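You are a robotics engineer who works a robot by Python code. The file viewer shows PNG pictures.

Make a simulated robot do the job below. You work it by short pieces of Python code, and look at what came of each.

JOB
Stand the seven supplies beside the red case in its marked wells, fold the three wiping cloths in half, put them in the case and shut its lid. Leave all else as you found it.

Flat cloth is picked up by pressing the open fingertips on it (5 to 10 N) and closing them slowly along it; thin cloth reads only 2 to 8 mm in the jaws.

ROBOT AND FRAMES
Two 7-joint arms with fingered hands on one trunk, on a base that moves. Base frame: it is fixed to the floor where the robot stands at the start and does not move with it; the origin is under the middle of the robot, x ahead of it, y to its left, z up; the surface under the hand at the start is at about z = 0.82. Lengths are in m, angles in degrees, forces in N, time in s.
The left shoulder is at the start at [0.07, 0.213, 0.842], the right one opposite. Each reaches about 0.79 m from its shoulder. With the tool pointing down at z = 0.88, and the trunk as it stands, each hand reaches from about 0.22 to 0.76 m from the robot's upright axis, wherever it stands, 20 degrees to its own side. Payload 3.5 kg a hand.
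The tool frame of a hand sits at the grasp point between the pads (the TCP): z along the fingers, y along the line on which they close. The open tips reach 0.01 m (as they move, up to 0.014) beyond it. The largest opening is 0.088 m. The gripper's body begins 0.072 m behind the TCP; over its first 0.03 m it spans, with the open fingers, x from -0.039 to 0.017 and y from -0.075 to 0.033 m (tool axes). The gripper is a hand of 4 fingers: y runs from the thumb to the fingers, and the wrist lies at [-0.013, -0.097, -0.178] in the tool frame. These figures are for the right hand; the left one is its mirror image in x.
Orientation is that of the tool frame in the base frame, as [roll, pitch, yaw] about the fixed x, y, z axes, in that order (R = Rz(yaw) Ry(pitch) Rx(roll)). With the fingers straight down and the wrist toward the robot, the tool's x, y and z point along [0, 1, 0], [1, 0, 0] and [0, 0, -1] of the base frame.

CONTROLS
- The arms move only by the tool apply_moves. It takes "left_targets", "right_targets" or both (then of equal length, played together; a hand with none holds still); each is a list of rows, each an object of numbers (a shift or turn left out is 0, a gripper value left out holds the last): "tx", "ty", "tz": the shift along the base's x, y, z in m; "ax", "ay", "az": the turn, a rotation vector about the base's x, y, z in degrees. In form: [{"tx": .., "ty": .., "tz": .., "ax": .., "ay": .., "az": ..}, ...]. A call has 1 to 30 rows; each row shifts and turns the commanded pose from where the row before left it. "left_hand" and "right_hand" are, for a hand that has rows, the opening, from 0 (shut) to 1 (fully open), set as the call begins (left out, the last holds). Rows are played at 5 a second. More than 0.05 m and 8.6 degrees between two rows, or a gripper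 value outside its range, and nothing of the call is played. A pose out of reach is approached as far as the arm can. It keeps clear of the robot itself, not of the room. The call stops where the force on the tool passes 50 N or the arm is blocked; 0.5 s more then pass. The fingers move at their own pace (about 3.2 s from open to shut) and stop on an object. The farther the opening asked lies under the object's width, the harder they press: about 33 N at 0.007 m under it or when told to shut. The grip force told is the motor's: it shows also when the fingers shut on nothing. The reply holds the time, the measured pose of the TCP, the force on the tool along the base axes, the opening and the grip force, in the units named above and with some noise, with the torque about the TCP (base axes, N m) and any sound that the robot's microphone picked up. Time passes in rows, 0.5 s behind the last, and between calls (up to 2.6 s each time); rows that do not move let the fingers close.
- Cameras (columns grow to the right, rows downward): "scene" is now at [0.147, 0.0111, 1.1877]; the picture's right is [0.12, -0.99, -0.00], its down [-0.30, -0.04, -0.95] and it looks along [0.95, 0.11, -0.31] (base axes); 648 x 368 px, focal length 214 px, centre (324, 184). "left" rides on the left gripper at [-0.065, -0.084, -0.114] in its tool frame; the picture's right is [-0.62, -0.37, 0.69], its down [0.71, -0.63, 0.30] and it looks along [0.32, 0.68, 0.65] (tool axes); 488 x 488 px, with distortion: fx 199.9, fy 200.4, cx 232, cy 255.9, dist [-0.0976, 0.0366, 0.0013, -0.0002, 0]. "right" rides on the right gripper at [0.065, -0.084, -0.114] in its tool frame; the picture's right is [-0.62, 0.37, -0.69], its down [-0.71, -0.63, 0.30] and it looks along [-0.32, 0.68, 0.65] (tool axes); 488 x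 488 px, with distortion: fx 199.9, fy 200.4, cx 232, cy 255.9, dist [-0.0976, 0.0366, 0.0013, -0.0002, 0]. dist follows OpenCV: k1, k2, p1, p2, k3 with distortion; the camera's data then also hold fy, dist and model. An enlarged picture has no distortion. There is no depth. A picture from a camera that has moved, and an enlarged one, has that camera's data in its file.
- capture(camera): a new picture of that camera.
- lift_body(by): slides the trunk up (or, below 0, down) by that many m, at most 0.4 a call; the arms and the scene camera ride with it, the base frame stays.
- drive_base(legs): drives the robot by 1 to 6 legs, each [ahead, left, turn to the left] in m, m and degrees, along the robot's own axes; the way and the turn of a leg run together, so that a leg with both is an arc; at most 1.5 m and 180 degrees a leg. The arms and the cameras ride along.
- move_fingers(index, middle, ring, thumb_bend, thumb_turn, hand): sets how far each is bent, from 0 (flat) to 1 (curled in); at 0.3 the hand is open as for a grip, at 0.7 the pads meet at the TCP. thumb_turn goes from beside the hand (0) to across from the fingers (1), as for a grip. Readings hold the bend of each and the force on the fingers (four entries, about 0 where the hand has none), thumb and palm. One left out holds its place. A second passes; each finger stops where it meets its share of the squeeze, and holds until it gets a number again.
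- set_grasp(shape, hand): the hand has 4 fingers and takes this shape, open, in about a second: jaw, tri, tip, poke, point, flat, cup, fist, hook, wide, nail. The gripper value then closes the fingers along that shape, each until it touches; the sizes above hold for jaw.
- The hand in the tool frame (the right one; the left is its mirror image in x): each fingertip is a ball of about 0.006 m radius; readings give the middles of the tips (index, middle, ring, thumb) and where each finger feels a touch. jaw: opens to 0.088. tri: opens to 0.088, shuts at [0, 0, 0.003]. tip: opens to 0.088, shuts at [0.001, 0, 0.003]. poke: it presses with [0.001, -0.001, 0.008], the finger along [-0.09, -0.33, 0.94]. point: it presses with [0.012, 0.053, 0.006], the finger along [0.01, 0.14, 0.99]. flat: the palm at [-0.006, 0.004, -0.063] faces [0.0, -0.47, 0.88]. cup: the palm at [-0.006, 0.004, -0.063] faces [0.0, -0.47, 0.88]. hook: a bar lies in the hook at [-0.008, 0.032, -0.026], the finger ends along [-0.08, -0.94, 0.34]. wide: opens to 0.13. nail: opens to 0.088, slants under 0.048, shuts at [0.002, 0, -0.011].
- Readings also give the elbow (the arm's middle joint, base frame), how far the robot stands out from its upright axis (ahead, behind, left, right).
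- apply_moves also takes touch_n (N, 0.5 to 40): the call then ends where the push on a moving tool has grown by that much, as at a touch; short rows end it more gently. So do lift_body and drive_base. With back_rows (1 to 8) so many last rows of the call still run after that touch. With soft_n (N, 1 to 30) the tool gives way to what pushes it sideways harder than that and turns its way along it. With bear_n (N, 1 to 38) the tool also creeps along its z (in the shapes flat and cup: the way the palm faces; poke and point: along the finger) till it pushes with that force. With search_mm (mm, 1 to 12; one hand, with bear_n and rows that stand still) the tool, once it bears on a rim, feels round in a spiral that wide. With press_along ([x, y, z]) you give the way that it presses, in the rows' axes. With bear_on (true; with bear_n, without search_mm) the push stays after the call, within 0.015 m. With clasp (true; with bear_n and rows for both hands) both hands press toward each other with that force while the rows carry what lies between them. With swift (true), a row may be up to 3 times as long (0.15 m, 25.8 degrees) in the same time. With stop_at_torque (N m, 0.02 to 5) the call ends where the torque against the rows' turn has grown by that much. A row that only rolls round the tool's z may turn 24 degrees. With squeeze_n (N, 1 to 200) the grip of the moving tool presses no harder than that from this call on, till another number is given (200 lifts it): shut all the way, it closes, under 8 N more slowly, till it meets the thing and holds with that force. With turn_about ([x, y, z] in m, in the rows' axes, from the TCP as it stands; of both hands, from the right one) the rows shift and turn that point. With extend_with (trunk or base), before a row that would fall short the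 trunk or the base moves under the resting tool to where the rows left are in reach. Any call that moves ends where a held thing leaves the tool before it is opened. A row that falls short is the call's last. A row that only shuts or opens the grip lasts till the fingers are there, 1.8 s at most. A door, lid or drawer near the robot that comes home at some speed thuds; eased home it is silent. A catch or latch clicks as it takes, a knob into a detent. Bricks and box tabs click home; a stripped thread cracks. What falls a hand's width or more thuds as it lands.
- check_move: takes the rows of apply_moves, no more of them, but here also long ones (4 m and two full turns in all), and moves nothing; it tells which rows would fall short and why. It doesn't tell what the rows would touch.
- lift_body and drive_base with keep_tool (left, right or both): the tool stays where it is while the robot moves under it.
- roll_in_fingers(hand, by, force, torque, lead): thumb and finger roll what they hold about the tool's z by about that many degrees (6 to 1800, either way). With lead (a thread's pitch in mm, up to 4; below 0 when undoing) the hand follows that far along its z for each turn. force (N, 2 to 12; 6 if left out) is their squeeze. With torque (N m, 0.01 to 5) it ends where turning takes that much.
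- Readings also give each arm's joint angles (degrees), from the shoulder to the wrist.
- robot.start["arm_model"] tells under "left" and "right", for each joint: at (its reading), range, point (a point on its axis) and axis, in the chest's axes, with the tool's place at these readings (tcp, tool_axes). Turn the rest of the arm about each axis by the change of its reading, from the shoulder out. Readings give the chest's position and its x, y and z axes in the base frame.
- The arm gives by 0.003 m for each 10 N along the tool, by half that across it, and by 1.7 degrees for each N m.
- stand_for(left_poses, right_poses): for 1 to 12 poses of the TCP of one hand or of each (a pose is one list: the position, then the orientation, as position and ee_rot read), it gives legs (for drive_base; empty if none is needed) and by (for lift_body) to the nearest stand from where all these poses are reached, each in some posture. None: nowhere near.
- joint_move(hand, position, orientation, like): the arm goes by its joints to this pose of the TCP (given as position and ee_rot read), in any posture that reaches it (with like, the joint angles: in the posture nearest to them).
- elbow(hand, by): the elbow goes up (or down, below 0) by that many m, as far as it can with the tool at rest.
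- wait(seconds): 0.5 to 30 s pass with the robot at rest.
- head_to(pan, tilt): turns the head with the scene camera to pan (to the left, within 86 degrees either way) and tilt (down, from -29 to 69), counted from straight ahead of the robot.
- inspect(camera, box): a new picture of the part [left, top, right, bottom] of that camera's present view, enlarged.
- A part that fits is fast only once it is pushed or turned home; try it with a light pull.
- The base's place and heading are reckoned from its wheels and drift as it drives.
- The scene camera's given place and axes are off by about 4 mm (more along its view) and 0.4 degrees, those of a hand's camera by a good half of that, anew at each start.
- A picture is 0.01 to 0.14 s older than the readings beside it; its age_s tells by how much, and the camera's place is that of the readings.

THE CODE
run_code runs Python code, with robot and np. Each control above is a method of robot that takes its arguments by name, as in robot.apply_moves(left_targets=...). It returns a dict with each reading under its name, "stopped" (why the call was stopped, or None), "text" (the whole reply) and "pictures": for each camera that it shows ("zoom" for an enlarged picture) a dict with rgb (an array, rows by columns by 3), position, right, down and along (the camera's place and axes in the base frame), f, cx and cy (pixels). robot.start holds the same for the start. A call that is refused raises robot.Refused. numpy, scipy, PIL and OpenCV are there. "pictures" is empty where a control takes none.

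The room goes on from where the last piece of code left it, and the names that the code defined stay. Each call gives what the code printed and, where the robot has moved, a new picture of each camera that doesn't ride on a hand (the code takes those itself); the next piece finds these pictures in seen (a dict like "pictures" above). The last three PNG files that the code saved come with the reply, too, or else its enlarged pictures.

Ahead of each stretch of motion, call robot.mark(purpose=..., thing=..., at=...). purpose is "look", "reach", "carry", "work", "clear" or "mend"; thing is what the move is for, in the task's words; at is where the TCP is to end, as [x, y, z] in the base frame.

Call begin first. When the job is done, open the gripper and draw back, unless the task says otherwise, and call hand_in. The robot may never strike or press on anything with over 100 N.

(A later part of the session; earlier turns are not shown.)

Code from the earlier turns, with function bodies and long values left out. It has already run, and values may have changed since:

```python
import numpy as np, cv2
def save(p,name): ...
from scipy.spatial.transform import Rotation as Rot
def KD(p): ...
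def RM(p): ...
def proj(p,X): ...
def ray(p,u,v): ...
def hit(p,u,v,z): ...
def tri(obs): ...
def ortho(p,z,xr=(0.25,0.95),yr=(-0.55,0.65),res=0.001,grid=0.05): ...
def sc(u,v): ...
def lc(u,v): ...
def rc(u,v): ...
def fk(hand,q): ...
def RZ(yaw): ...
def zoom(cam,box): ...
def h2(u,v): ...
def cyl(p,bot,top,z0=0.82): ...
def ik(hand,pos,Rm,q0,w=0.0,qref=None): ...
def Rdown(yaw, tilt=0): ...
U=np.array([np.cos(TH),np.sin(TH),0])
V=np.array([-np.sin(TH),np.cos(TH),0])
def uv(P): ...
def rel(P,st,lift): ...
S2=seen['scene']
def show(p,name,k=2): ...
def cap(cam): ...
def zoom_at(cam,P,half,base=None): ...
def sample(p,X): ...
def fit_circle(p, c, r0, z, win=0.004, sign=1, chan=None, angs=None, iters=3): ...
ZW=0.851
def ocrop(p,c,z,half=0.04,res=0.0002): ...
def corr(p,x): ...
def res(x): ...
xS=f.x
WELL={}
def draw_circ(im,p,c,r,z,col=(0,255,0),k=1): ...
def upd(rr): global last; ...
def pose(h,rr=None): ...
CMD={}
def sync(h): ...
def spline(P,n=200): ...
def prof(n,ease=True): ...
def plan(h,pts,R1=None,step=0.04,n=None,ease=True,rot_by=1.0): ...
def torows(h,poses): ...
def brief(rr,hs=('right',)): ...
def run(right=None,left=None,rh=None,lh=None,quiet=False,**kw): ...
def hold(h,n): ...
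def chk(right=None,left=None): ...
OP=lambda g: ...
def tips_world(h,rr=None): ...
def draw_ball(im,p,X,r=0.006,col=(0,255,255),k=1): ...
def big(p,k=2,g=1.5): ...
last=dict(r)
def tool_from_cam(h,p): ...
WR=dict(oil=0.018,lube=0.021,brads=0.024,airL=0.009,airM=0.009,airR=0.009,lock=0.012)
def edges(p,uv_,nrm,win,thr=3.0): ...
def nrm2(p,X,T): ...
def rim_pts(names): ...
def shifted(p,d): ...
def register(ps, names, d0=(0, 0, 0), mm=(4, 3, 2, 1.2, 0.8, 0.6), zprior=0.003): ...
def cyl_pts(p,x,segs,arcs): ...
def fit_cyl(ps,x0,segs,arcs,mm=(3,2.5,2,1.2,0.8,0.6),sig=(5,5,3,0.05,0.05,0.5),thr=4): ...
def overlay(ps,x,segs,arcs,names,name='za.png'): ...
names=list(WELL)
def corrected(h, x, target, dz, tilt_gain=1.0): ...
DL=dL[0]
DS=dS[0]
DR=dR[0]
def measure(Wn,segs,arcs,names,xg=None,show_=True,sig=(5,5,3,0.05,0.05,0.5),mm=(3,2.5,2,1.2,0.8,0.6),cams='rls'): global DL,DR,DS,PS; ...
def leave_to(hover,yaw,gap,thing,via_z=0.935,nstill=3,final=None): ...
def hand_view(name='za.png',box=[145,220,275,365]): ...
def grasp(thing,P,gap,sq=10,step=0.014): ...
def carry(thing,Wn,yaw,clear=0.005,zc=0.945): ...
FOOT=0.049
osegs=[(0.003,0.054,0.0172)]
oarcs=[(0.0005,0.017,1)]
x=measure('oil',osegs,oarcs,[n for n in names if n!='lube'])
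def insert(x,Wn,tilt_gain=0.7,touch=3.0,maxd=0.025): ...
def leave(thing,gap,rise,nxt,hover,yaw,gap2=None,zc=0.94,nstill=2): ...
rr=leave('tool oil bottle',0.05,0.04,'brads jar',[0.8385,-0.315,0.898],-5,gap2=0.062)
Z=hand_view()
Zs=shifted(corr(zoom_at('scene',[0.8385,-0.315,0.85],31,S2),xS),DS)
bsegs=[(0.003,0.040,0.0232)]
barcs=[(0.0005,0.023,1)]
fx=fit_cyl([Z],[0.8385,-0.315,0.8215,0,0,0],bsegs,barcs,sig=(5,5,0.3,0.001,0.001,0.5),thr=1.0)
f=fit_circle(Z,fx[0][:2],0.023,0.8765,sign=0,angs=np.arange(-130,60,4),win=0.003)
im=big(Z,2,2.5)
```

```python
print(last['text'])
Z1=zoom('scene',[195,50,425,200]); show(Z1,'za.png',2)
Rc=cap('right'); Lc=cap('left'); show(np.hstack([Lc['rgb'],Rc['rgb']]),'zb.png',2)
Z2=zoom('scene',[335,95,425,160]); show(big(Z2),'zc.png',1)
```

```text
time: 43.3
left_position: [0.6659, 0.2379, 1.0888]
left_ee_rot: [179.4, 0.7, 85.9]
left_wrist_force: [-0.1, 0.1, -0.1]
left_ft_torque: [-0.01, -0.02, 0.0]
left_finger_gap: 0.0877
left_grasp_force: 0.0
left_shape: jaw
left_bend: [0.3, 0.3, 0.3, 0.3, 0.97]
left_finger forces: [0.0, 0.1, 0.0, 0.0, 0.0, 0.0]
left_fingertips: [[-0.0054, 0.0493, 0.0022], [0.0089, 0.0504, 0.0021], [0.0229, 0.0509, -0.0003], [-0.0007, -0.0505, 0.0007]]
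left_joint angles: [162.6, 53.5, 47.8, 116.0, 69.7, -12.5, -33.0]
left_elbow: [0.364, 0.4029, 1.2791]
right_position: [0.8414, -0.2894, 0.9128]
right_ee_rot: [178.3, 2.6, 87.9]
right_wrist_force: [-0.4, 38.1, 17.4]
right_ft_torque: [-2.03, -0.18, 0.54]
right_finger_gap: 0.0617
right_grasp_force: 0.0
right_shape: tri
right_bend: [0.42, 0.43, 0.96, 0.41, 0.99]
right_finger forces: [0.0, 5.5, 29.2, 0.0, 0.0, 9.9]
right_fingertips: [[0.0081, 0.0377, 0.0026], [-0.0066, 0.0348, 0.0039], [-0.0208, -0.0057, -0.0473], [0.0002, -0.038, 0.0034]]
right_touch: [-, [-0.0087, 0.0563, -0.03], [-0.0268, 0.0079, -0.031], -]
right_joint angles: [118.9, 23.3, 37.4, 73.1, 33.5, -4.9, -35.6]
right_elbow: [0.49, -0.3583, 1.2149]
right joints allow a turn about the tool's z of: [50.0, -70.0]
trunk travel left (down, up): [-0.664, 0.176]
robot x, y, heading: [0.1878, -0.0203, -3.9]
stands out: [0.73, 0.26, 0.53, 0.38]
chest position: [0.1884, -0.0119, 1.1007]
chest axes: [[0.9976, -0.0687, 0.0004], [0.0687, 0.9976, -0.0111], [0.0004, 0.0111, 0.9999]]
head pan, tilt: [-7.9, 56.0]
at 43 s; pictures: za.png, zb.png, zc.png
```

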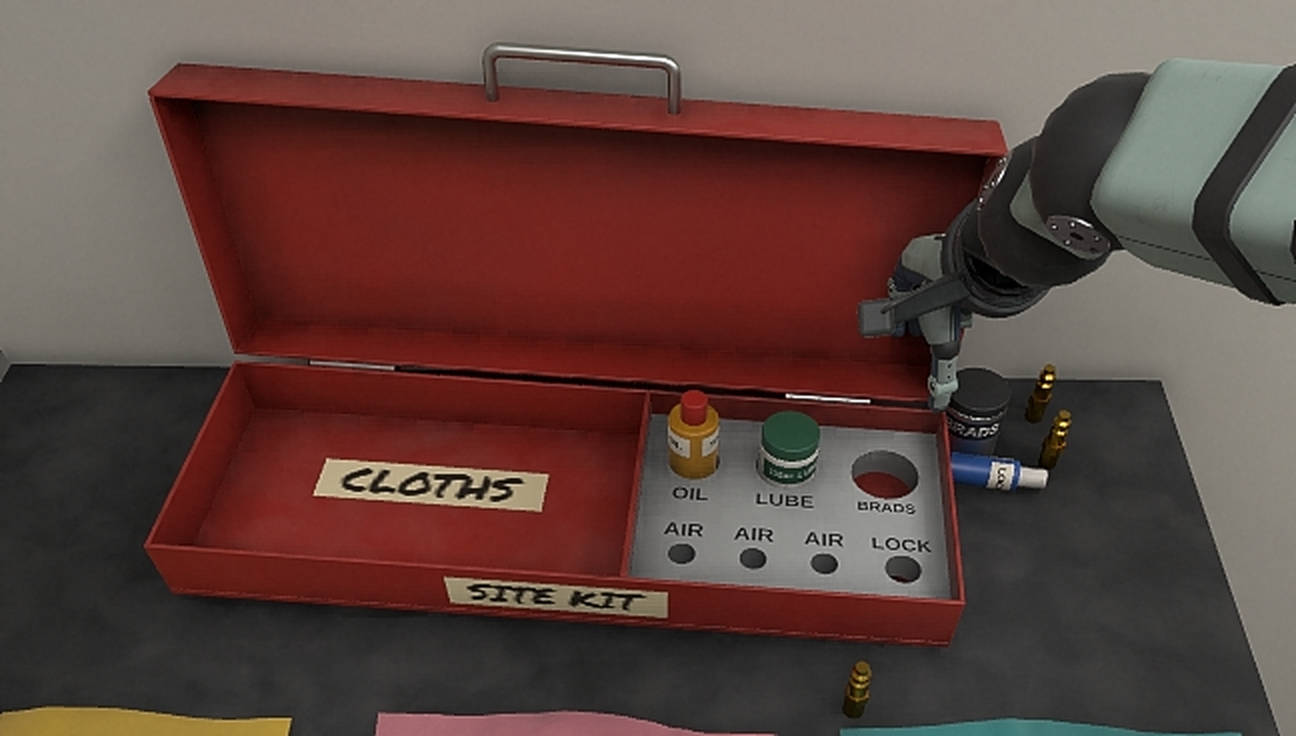

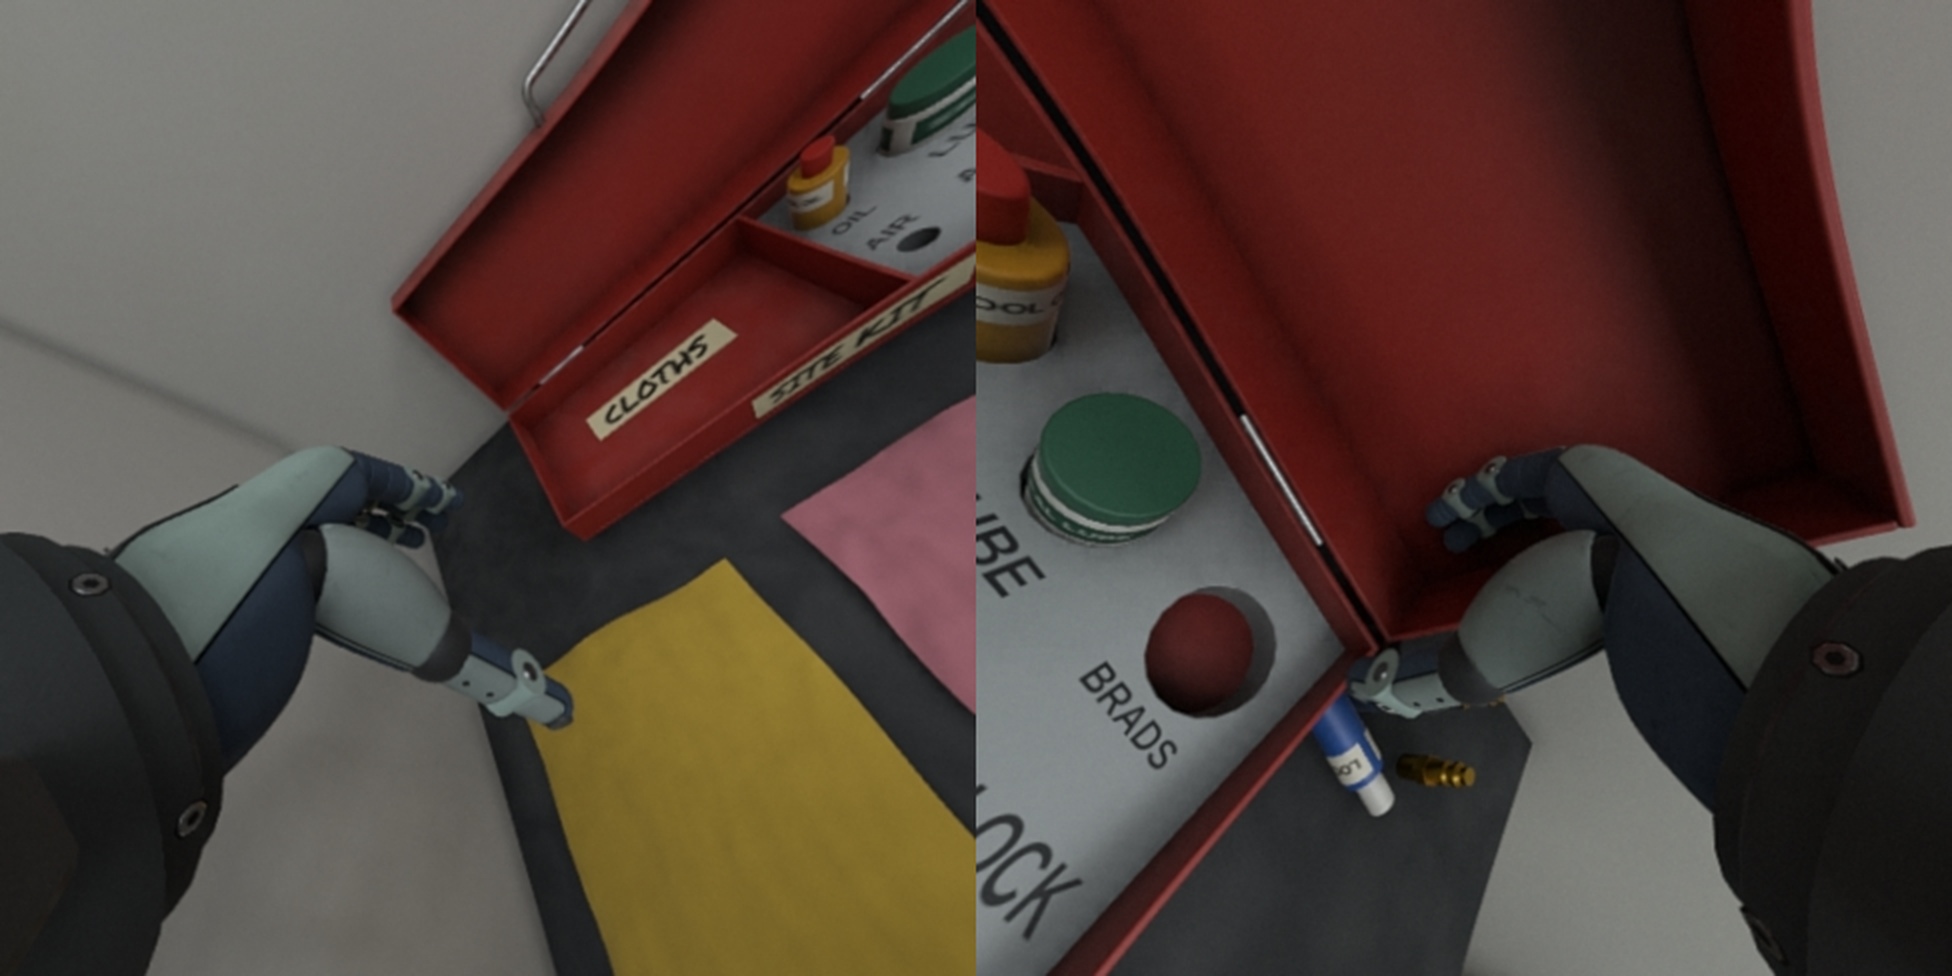

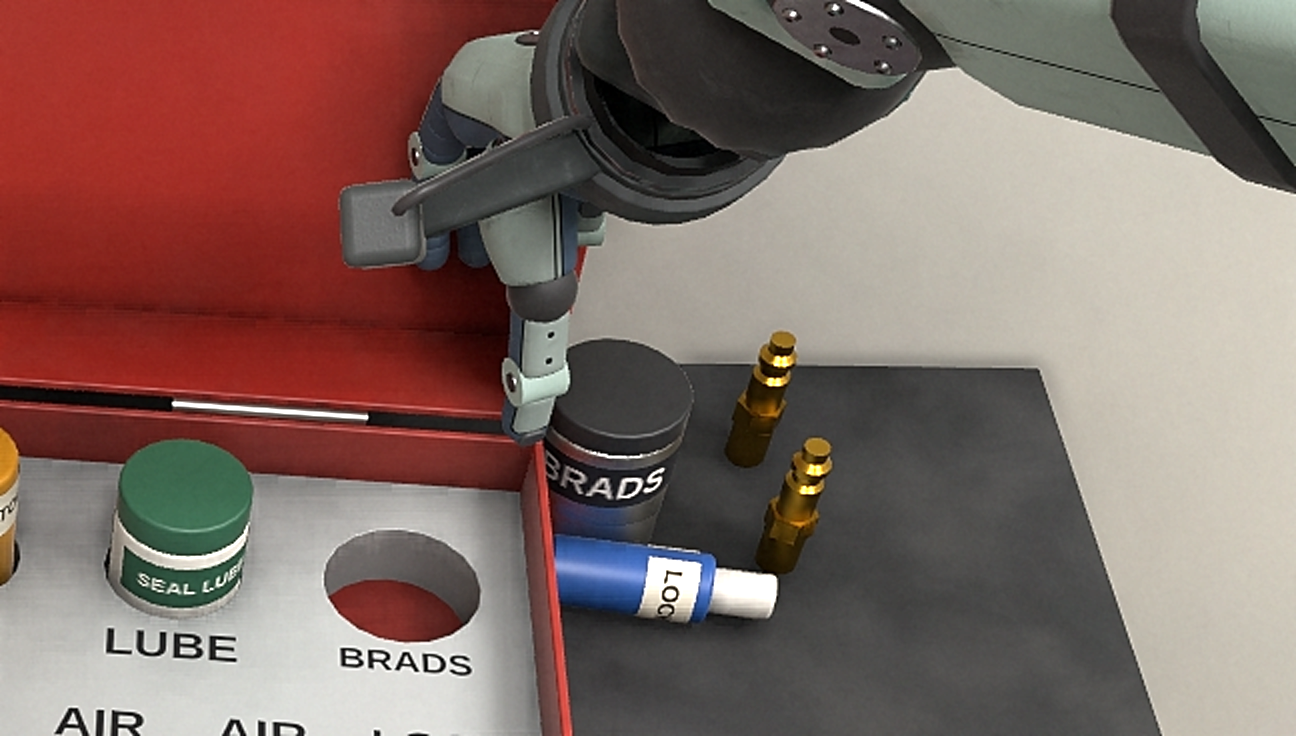

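```python
robot.mark(purpose='mend',thing='red case',at=[0.76,-0.25,0.94])
CMD['right']=(np.array([0.8385,-0.315,0.898]),Rdown(-5))
pl_=[(np.array(p),Rdown(-5)) for p in ([0.838,-0.302,0.904],[0.836,-0.286,0.912],[0.830,-0.272,0.920],[0.812,-0.262,0.927],[0.785,-0.253,0.934],[0.76,-0.248,0.94],[0.745,-0.245,0.942])]
rr=run(right=pl_)
print(rr['chest position'],rr['robot x, y, heading'])
Z1=zoom('scene',[195,50,425,200]); show(Z1,'za.png',2)
Z2=zoom('scene',[335,110,425,170]); show(big(Z2),'zc.png',1)
Rc=cap('right'); Lc=cap('left'); show(np.hstack([Lc['rgb'],Rc['rgb']]),'zb.png',2)
```

```text
t 46.0 stopped None
  right [0.7452, -0.245, 0.9419] [179.9, 0.1, 85.1] F [0.3, -0.2, -0.3] gap 0.0628 grip 0.0 ff [0.0, 0.0, 0.0, 0.0, 0.0, 0.0] elbow [0.446, -0.3801, 1.266]
  > right joints allow a turn about the tool's z of: [90.0, -150.0]
[0.1911, -0.0233, 1.0998] [0.1878, -0.0204, -4.0]
at 46 s; pictures: scene, za.png, zc.png, zb.png
```

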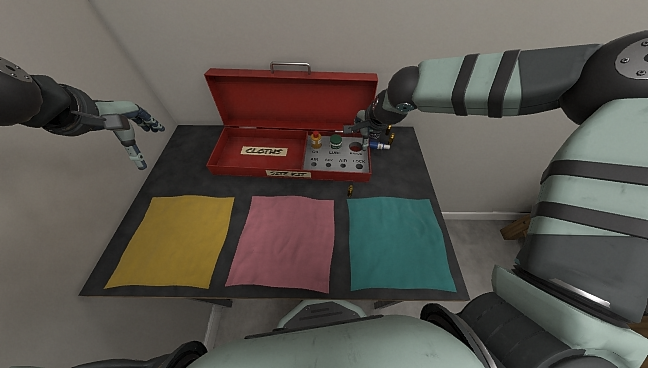

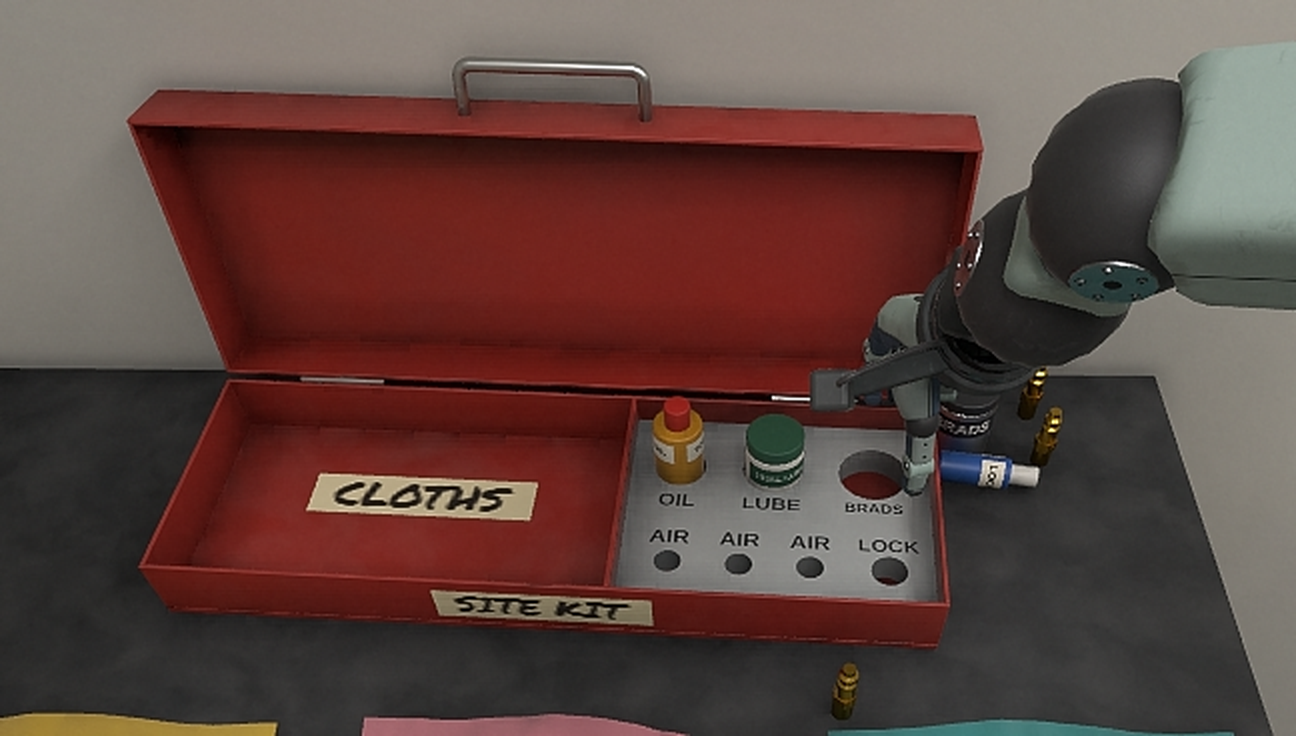

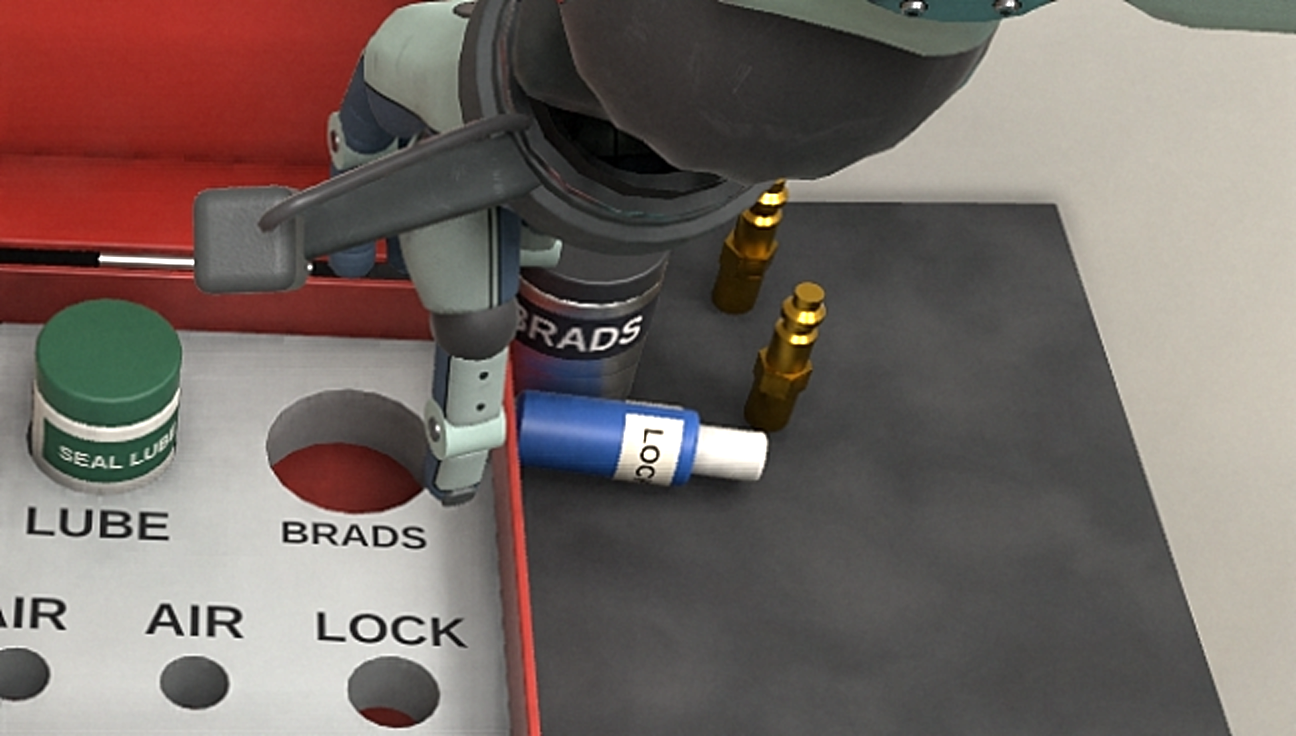

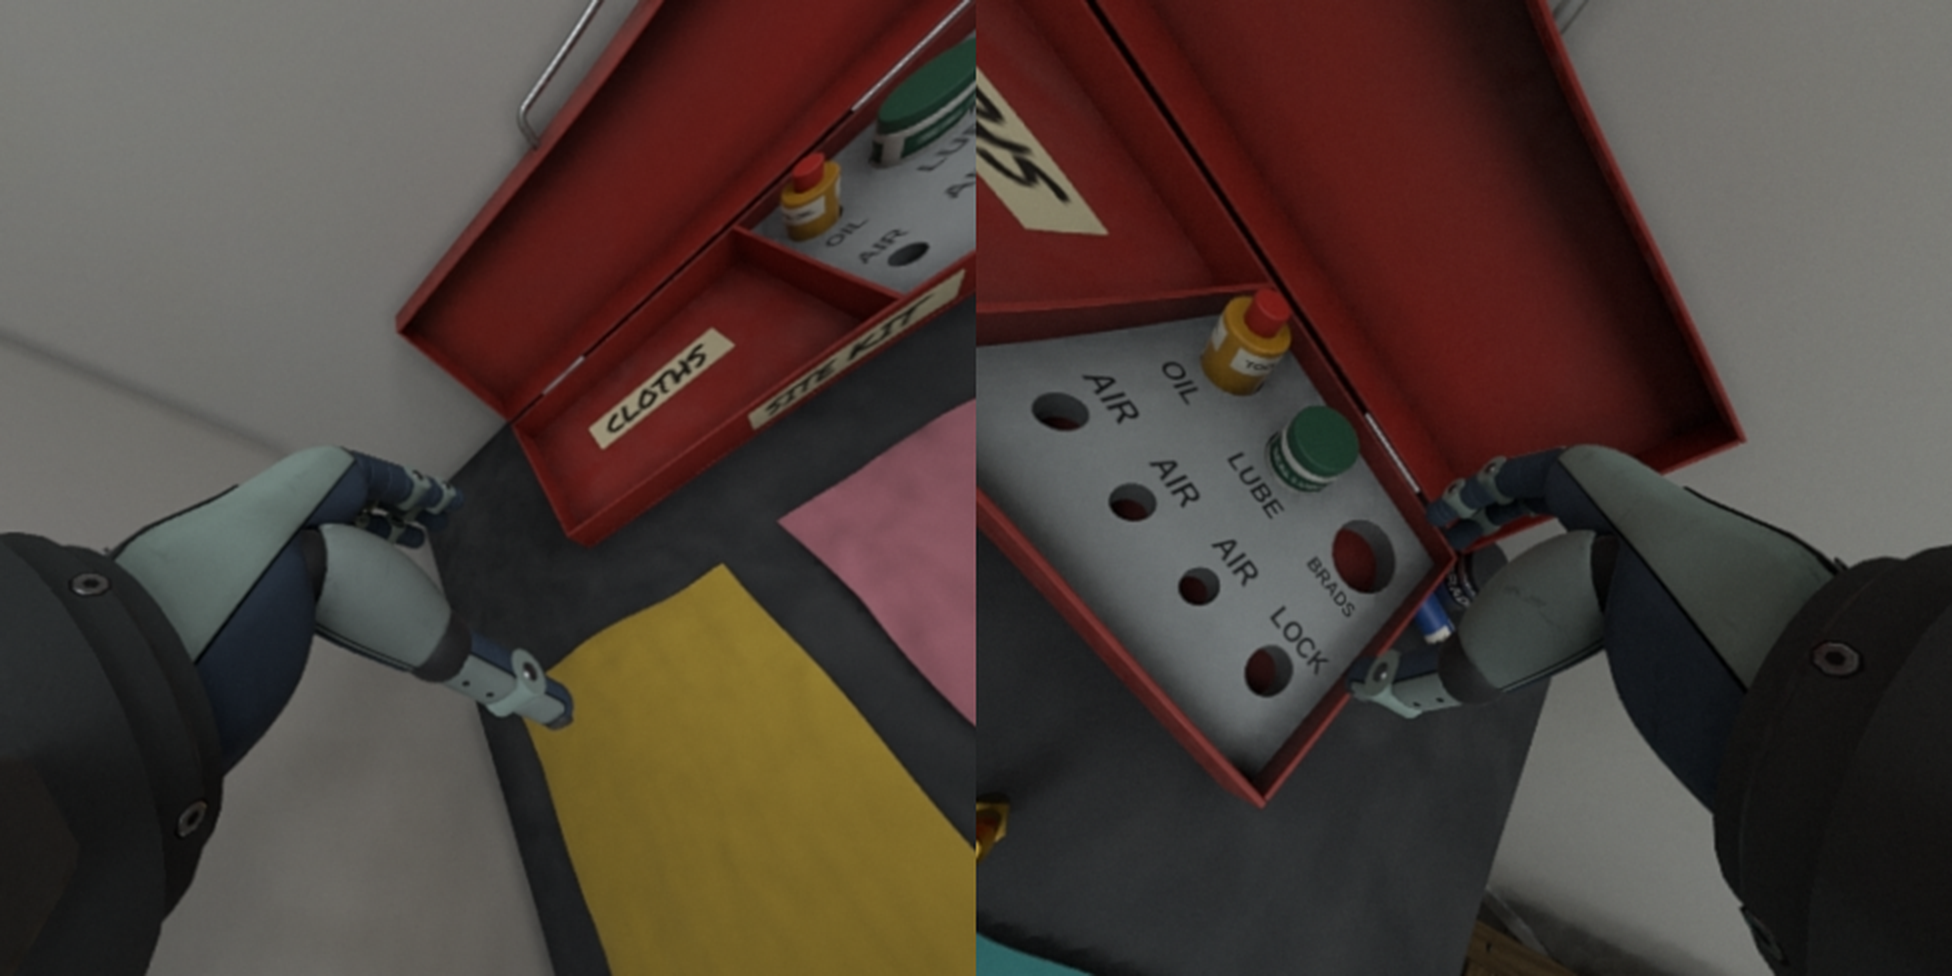

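```python
WELL0={k:v.copy() for k,v in WELL.items()}
def scz(box): return shifted(corr(zoom('scene',box),xS),DS)
Z1c=shifted(corr(Z1,xS),DS)
def locate_case(p,px):
    A=[];B=[]
    for n,(a,b) in px.items():
        c=hit(p,a,b,ZW) if p is not None else None
        zz=scz_at(c); f=fit_circle(zz,c,WR[n],ZW,win=0.003); print(n,f); A.append(WELL0[n][:2]); B.append(f[0][:2])
    A=np.array(A);B=np.array(B); a=A-A.mean(0); b=B-B.mean(0)
    th=np.arctan2((a[:,0]*b[:,1]-a[:,1]*b[:,0]).sum(),(a*b).sum()); Rr=Rot.from_euler('z',th).as_matrix()
    t=np.r_[B.mean(0),0]-Rr@np.r_[A.mean(0),0]; print('res',((A@Rr[:2,:2].T+t[:2]-B)*1000).round(2).tolist())
    return Rr,t,np.degrees(th)
def scz_at(P,half=31): return shifted(corr(zoom_at('scene',P,half,seen['scene']),xS),DS)
Rc_,tc_,th=locate_case(Z1c,dict(airL=h2(667,560),airM=h2(738,563),airR=h2(810,567),lock=h2(889,571),brads=h2(869,474)))
print(th,tc_)
for n in WELL0: print(n,uv(Rc_@WELL0[n]+tc_)-uv(WELL0[n]))
back=lambda P: Rc_.T@(P-tc_)
for n,(a,b,z) in dict(FLtop=(139,567,.87),FRtop=(950,605,.87),BLtop=(225,379,.87),FLbot=(166,609,.82),FRbot=(939,646,.82),divF=(607,586,.87),divB=(634,400,.87)).items():
    P=hit(Z1c,*h2(a,b),z); print(n,P,'now uv',uv(P),'orig uv',uv(back(P)))
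for n,o in dict(lidTR=[(Z1c,*h2(983,152)),(Rc,*h2(1746-976,440))],lidTL=[(Z1c,*h2(128,124)),(shifted(Lc,DL),*h2(396,329))],lidTLb=[(Z1c,*h2(158,90)),(shifted(Lc,DL),*h2(397,317))],FR=[(Z1c,*h2(950,605)),(Rc,*h2(1263-976,808))],FL=[(Z1c,*h2(139,567)),(shifted(Lc,DL),*h2(571,543))],BL=[(Z1c,*h2(225,379)),(shifted(Lc,DL),*h2(510,424))]).items():
    P,e=tri(o); print(n,P,e,'now',uv(P),'orig',uv(back(P)))
print('table back',uv(hit(Z1c,*h2(1156,377),.82)),uv(hit(Z1c,*h2(10,368),.82)))
```

```text
airL (array([ 0.7515, -0.0981,  0.851 ]), np.float64(0.00904787086741544), 0.09658749419632663, 72)
airM (array([ 0.7388, -0.1437,  0.851 ]), np.float64(0.009054128397430564), 0.09688319323932111, 72)
airR (array([ 0.7259, -0.1892,  0.851 ]), np.float64(0.009080076059560174), 0.09797749223890151, 72)
lock (array([ 0.7118, -0.2395,  0.851 ]), np.float64(0.01202640486374203), 0.09603181691513613, 72)
brads (array([ 0.7974, -0.2539,  0.851 ]), np.float64(0.023965709494135786), 0.1065542663630202, 72)
res [[0.01, 0.15], [-0.03, 0.1], [-0.03, 0.02], [-0.07, -0.12], [0.12, -0.16]]
-2.8594264100050553 [ 0.0095 -0.1066  0.    ]
oil [ 0.0417 -0.142   0.    ]
lube [ 0.0384 -0.1419  0.    ]
brads [ 0.0349 -0.1418  0.    ]
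airL [ 0.0419 -0.1377  0.    ]
airM [ 0.0395 -0.1377  0.    ]
airR [ 0.0372 -0.1376  0.    ]
lock [ 0.0346 -0.1375  0.    ]
FLtop [0.8026 0.2344 0.87  ] now uv [0.7322 0.4039 0.87  ] orig uv [0.6736 0.54   0.87  ]
FRtop [ 0.6642 -0.2609  0.87  ] now uv [ 0.7051 -0.1097  0.87  ] orig uv [0.6721 0.0257 0.87  ]
BLtop [0.9732 0.1891 0.87  ] now uv [0.9085 0.3968 0.87  ] orig uv [0.85   0.5418 0.87  ]
FLbot [0.8076 0.2394 0.82  ] now uv [0.736  0.4098 0.82  ] orig uv [0.677  0.5462 0.82  ]
FRbot [ 0.6673 -0.2638  0.82  ] now uv [ 0.7088 -0.1119  0.82  ] orig uv [0.6759 0.0238 0.82  ]
divF [ 0.724  -0.0553  0.87  ] now uv [0.7187 0.1039 0.87  ] orig uv [0.675  0.2398 0.87  ]
divB [ 0.8873 -0.0999  0.87  ] now uv [0.8877 0.096  0.87  ] orig uv [0.8443 0.2404 0.87  ]
lidTR [ 0.8516 -0.3112  1.0501] [0.0009, 0.0009] now [ 0.8989 -0.118   1.0501] orig [0.8661 0.0272 1.0501]
lidTL [0.9844 0.1762 1.0537] [0.0011, 0.0011] now [0.9223 0.3867 1.0537] orig [0.8643 0.5324 1.0537]
lidTLb [1.0406 0.167  1.042 ] [0.0011, 0.0011] now [0.9791 0.3899 1.042 ] orig [0.9209 0.5385 1.042 ]
FR [ 0.6638 -0.2616  0.8712] [0.0011, 0.0011] now [ 0.7049 -0.1105  0.8712] orig [0.672  0.025  0.8712]
FL [0.7893 0.2304 0.8805] [0.0034, 0.0034] now [0.72   0.397  0.8805] orig [0.6618 0.5326 0.8805]
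BL [0.9651 0.1859 0.8779] [0.0012, 0.0012] now [0.9013 0.3919 0.8779] orig [0.8431 0.5366 0.8779]
table back [ 0.9714 -0.3136  0.82  ] [0.9779 0.6104 0.82  ]
at 46 s; pictures: 106_zoom.png, 107_zoom.png, 108_zoom.png
```

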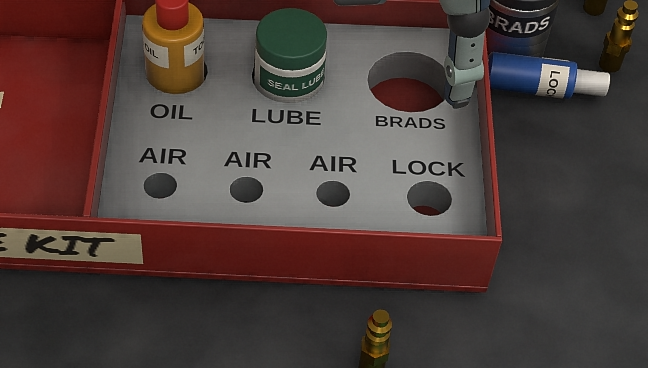

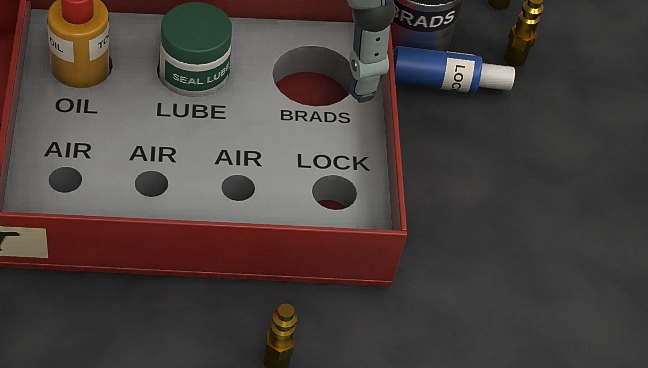

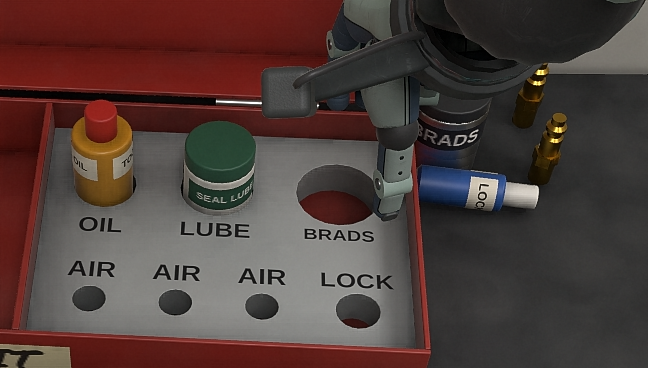

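```python
def W3(u,v,z): return u*U+v*V+np.array([0,0,z])
CASE=[Rc_.copy(),tc_.copy()]; LIDANG=[95.]
def hand_spheres(h,g):
    S=[]
    for x in (0.007,-0.008,-0.023):
        S+=[(x,g/2+0.006,0.003,0.007),(x,g/2*0.8+0.018,-0.013,0.008),(x,g/2*0.6+0.029,-0.03,0.009),(x,g/2*0.3+0.027,-0.052,0.01),(x,0.022,-0.073,0.014)]
    S+=[(0,-g/2-0.006,0.003,0.008),(0,-g/2*0.7-0.02,-0.018,0.011),(0,-g/2*0.35-0.028,-0.04,0.012),(0,-0.035,-0.062,0.018),(-0.025,0.005,-0.045,0.013),
        (-0.011,-0.02,-0.095,0.032),(-0.013,-0.05,-0.12,0.04),(-0.013,-0.07,-0.145,0.047),(-0.013,-0.097,-0.178,0.055),(0.069,-0.093,-0.122,0.022)]
    S=np.array(S)
    if h=='left': S[:,0]*=-1
    return S
def boxd(P,lo,hi):
    d=np.maximum(np.array(lo)-P,P-np.array(hi)); return np.linalg.norm(np.maximum(d,0),axis=1)+np.minimum(d.max(1),0)
ITEMS={}
def clearance(h,poses,g,skip=(),extra=None,verbose=True):
    S=hand_spheres(h,g)
    if extra is not None: S=np.vstack([S,extra])
    best={}; prev=CMD[h]; dense=[]
    for ps in poses:
        for a in (0.33,0.66,1): dense.append((prev[0]*(1-a)+ps[0]*a,ps[1]))
        prev=ps
    for i,(p,Rm) in enumerate(dense):
        X=p+S[:,:3]@Rm.T; r_=S[:,3]
        Xc=(X-CASE[1])@CASE[0]; C=np.stack([Xc@U,Xc@V,Xc[:,2]],1); T=np.stack([X@U,X@V,X[:,2]],1)
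        a=np.radians(LIDANG[0]); du=C[:,0]-0.850; dz=C[:,2]-0.873
        Ld=np.stack([-du*np.cos(a)+dz*np.sin(a),C[:,1],du*np.sin(a)+dz*np.cos(a)],1)
        D=dict(lid=boxd(Ld,(0,0.023,0),(0.182,0.542,0.056)),handle=boxd(Ld,(0.18,0.225,0.015),(0.225,0.345,0.04)),
               front=boxd(C,(0.672,0.025,0.82),(0.676,0.54,0.872)),backw=boxd(C,(0.844,0.025,0.82),(0.848,0.54,0.872)),rightw=boxd(C,(0.672,0.025,0.82),(0.848,0.029,0.872)),
               leftw=boxd(C,(0.672,0.536,0.82),(0.848,0.54,0.872)),div=boxd(C,(0.672,0.238,0.82),(0.848,0.242,0.872)),plate=boxd(C,(0.672,0.025,0.82),(0.848,0.24,0.851)),
               wallB=0.975-T[:,0],wallL=0.608-T[:,1],table=T[:,2]-0.82)
        for n,(c,rad,top) in ITEMS.items():
            dr=np.linalg.norm(X[:,:2]-np.array(c)[:2],axis=1)-rad; dz=X[:,2]-top
            D[n]=np.hypot(np.maximum(dr,0),np.maximum(dz,0))+np.minimum(np.maximum(dr,dz),0)
        for n,d in D.items():
            if n in skip: continue
            m=(d-r_).min()
            if n not in best or m<best[n][0]: best[n]=(m,i//3)
    out={n:(round(m*1000),i) for n,(m,i) in sorted(best.items(),key=lambda kv:kv[1][0]) if m<0.03}
    if verbose: print(h,'clearance mm (row):',out)
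    return min(m for m,i in best.values())
def now(P): return CASE[0]@P+CASE[1]
ITEMS=dict(air1=((0.632,-0.187),0.008,0.868),air2=((0.8135,-0.393),0.008,0.868),air3=((0.863,-0.401),0.008,0.868),oil=(now(WELL0['oil']),0.018,0.905),lube=(now(WELL0['lube']),0.021,0.885))
gR0=W3(0.674,0.135,0.866); gL0=W3(0.674,0.385,0.860)
DLh=np.array([-0.0016,-0.0032,0]); DRh=np.array([-0.001,0.003,0])
gR=now(gR0)-DRh; gL=now(gL0)-DLh; print(gR,gL,gR0,gL0)
yw=-12.6+th
pL=plan('left',[gL+[-0.02,0.03,0.11],gL+[0,0,0.035]],Rdown(yw),step=0.035); n=len(pL)
pR=plan('right',[gR+[0,-0.02,0.065],gR+[0,0,0.032]],Rdown(yw),n=n)
clearance('left',pL,0.07); clearance('right',pR,0.05)
chk(right=pR+[(gR,Rdown(yw)),(gR0-DRh,Rdown(-12.6))],left=pL+[(gL,Rdown(yw)),(gL0-DLh,Rdown(-12.6))])
```

```text
[ 0.6961 -0.1591  0.866 ] [0.7633 0.0881 0.86  ] [ 0.6872 -0.0153  0.866 ] [0.7418 0.2287 0.86  ]
left clearance mm (row): {}
right clearance mm (row): {'front': (28, 10)}
every row is in reach
left fingertips at the last pose, as now bent (base frame): [[0.787, 0.216, 0.859], [0.791, 0.23, 0.858], [0.794, 0.243, 0.861], [0.692, 0.243, 0.86]]
right fingertips at the last pose, as now bent (base frame): [[0.726, -0.019, 0.863], [0.723, -0.033, 0.862], [0.678, -0.037, 0.912], [0.651, -0.01, 0.863]]
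at 46 s; pictures: scene
```

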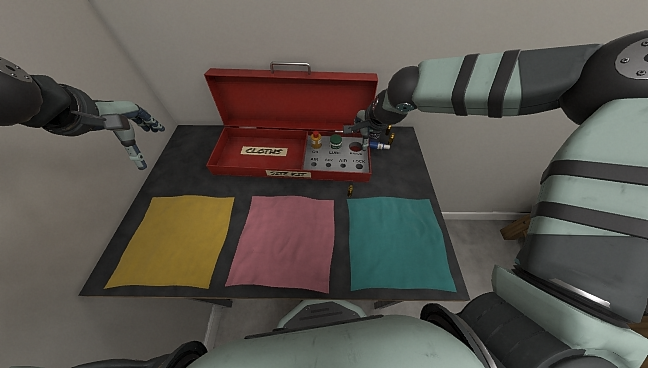

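```python
sync('left'); print(CMD['left'][0])
pL=plan('left',[gL+[-0.02,0.03,0.11],gL+[0,0,0.035]],Rdown(yw),step=0.035); n=len(pL)
pR=plan('right',[gR+[0,-0.02,0.065],gR+[0,0,0.032]],Rdown(yw),n=n)
robot.mark(purpose='mend',thing='red case',at=list(gR))
rr=run(right=pR,left=pL,rh=OP(0.03),lh=OP(0.03)); print(rr['stands out'])
def line(im,p,A,B,col=(0,255,0),k=2):
    P=np.linspace(A,B,40); q=(proj(p,P)+.5)*k-.5; q=q[(np.abs(q)<5000).all(1)]
    cv2.polylines(im,[np.round(q*16).astype(np.int32)],False,col,1,cv2.LINE_AA,4)
tiles=[]
for h,box,d in (('left',[130,220,260,365],DLh),('right',[145,220,275,365],DRh)):
    Z=shifted(zoom(h,box),d); im=big(Z)
    line(im,Z,now(W3(0.672,0.025,0.872)),now(W3(0.672,0.54,0.872))); line(im,Z,now(W3(0.676,0.025,0.872)),now(W3(0.676,0.54,0.872)))
    tiles.append(im)
show(np.hstack(tiles),'za.png',1)
```

```text
[0.6678 0.2301 1.0902]
t 49.2 stopped None
  right [0.6958, -0.1588, 0.8979] [179.9, 0.1, 74.7] F [0.1, -0.2, 0.2] gap 0.0295 grip 0.1 ff [0.0, 0.0, 0.0, 0.0, 0.0, 0.1] elbow [0.482, -0.3, 1.266]
  left [0.7615, 0.0876, 0.8955] [-179.9, -0.1, 74.5] F [-0.1, 0.2, 0.0] gap 0.0299 grip 0.1 ff [0.0, 0.1, 0.1, 0.1, 0.0, 0.0] elbow [0.512, 0.302, 1.23]
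  > left joints allow a turn about the tool's z of: [150.0, -100.0]
  > right joints allow a turn about the tool's z of: [70.0, -230.0]
[0.62, 0.26, 0.42, 0.32]
at 49 s; pictures: scene, za.png
```

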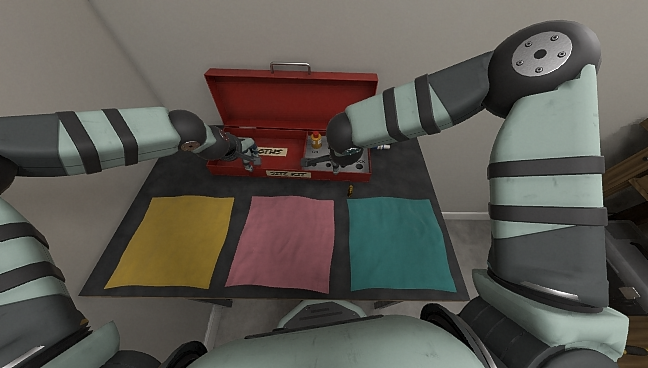

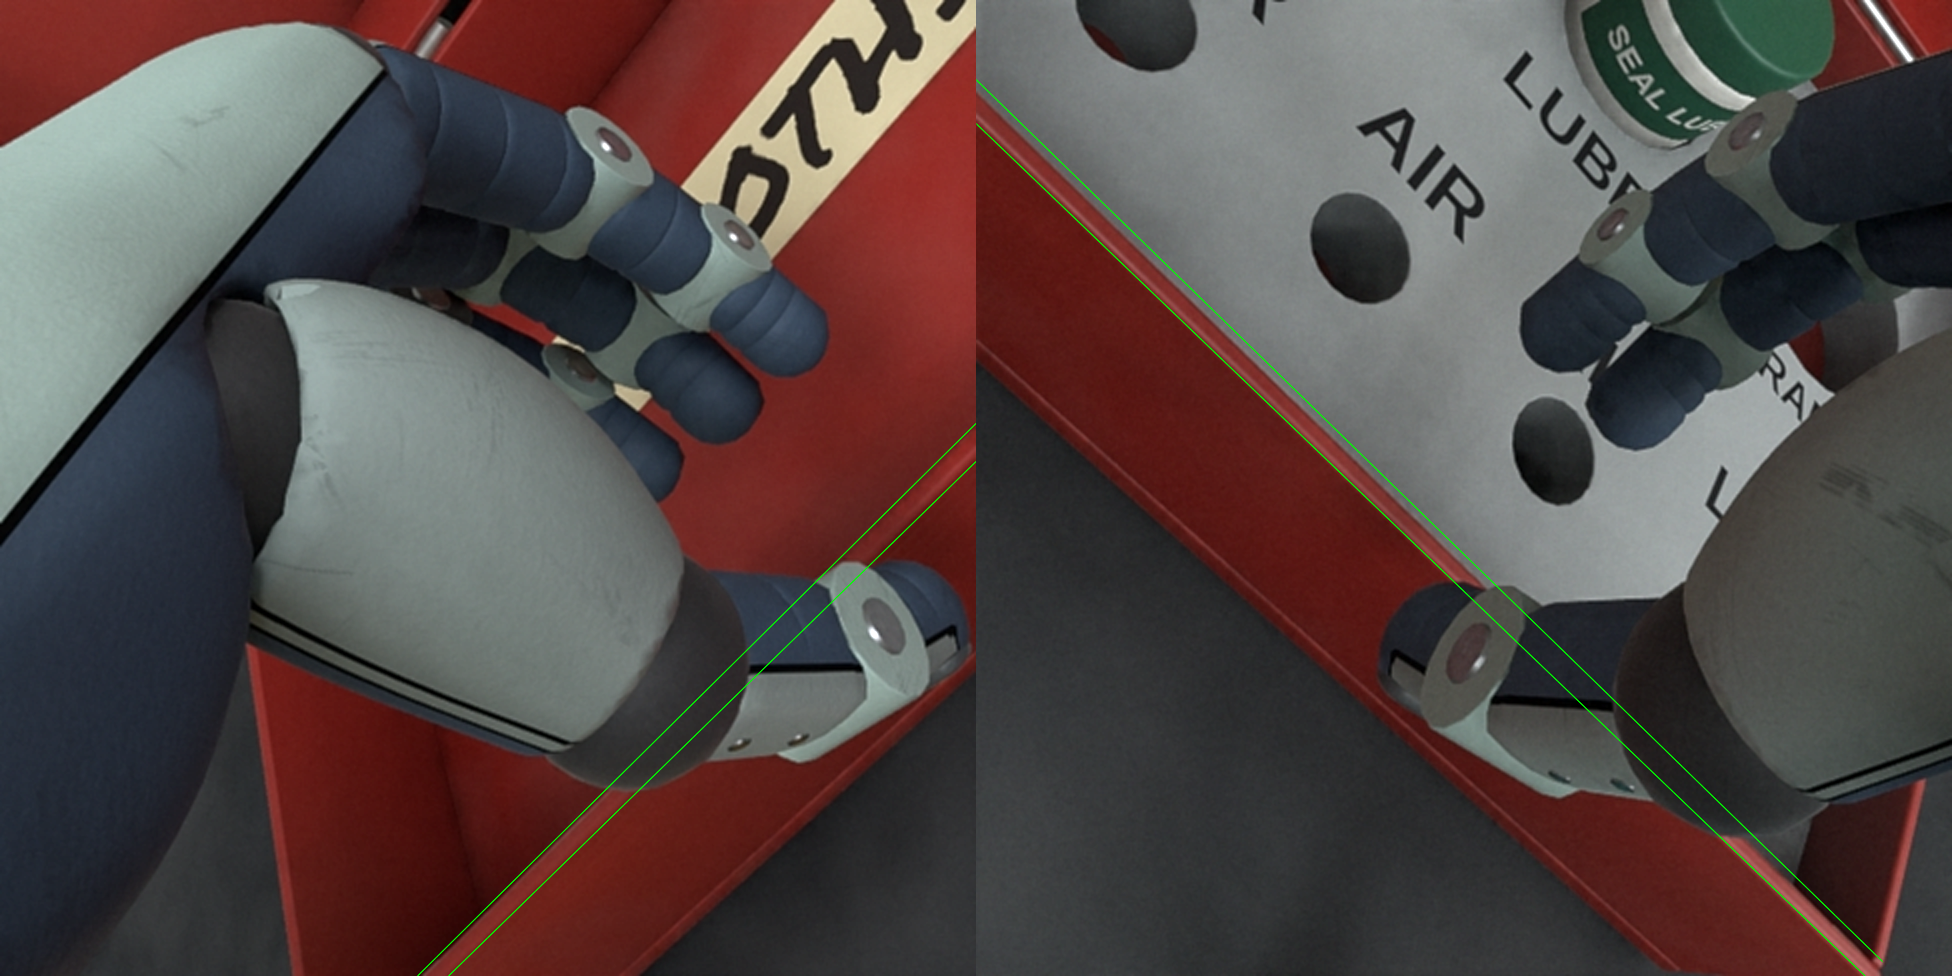

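```python
robot.mark(purpose='mend',thing='red case',at=list(gR))
rr=run(right=plan('right',[gR-0.0005*U],n=4),left=plan('left',[gL],n=4),rh=OP(0.02),lh=OP(0.02))
rr=run(right=hold('right',3),left=hold('left',3),rh=0,lh=0,squeeze_n=22)
print(rr['right_fingertips'],rr['left_fingertips'])
```

```text
t 50.5 stopped None
  right [0.6952, -0.1591, 0.8657] [179.8, 0.1, 74.7] F [0.1, 0.0, 0.1] gap 0.0205 grip 0.1 ff [0.1, 0.0, 0.1, 0.1, 0.1, 0.1] elbow [0.4951, -0.2941, 1.2469]
  left [0.7622, 0.0878, 0.8605] [-179.9, -0.1, 74.5] F [-0.1, -0.1, -0.2] gap 0.0178 grip 0.0 ff [0.0, 0.1, 0.1, 0.1, 0.0, 0.1] elbow [0.5221, 0.2979, 1.2118]
  > left joints allow a turn about the tool's z of: [140.0, -100.0]
  > right joints allow a turn about the tool's z of: [80.0, -230.0]
t 52.4 stopped None
  right [0.695, -0.1589, 0.8653] [179.8, 0.1, 74.7] F [-0.4, 0.3, 0.2] gap 0.0 grip 22.3 ff [10.4, 9.9, 0.1, 0.0, 20.8, 0.0] elbow [0.4951, -0.2941, 1.2469]
  left [0.7617, 0.0881, 0.86] [-179.9, -0.2, 74.3] F [-1.5, 0.8, 0.2] gap 0.0 grip 22.3 ff [10.6, 4.4, 5.6, 0.0, 22.5, 0.0] elbow [0.522, 0.299, 1.212]
  > left joints allow a turn about the tool's z of: [140.0, -100.0]
  > right joints allow a turn about the tool's z of: [80.0, -230.0]
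[[0.0056, 0.0033, 0.0044], [-0.0073, 0.005, 0.0035], [-0.0209, -0.0064, -0.0516], [-0.0004, -0.0049, 0.0019]] [[-0.0049, 0.0028, 0.0031], [0.0092, 0.0038, 0.0031], [0.0248, 0.0031, 0.0011], [0.0002, -0.0058, 0.002]]
at 52 s; pictures: scene
```

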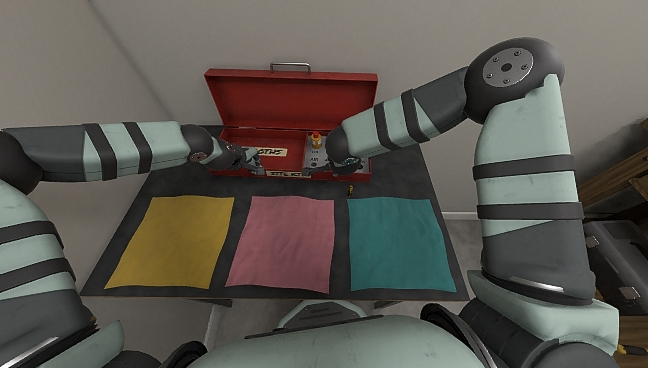

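```python
n=14; cen0=W3(0.76,0.28,0); cen=now(cen0)
def case_path(h,n):
    p,Rm=CMD[h]; out=[]
    for a in prof(n):
        Q=Rot.from_euler('z',-th*a,degrees=True).as_matrix()
        out.append((cen+(cen0-cen)*a+Q@(p-cen),Q@Rm))
    return out
pR=case_path('right',n); pL=case_path('left',n)
robot.mark(purpose='mend',thing='red case',at=list(pR[-1][0]))
rr=run(right=pR,left=pL); print(rr['stands out'],uv(rr['left_elbow']))
Z1=zoom('scene',[140,50,420,209]); show(Z1,'za.png',2)
Rc=cap('right'); Lc=cap('left'); show(np.hstack([Lc['rgb'],Rc['rgb']]),'zb.png',2)
```

```text
t 55.7 stopped None
  right [0.6848, -0.0222, 0.8647] [-179.5, 0.2, 77.4] F [-9.5, -6.3, 0.5] gap 0.0 grip 21.9 ff [8.1, 6.5, 0.0, 0.1, 22.3, 0.0] elbow [0.502, -0.1791, 1.23]
  left [0.7439, 0.2233, 0.8626] [179.4, 0.5, 76.4] F [8.8, -17.2, -5.1] gap 0.0 grip 22.2 ff [13.5, 8.6, 8.5, 0.1, 17.5, 0.1] elbow [0.4499, 0.401, 1.196]
  > left joints allow a turn about the tool's z of: [220.0, -130.0]
  > right joints allow a turn about the tool's z of: [20.0, -190.0]
[0.58, 0.26, 0.52, 0.28] [0.3516 0.4895 1.196 ]
at 56 s; pictures: scene, za.png, zb.png
```

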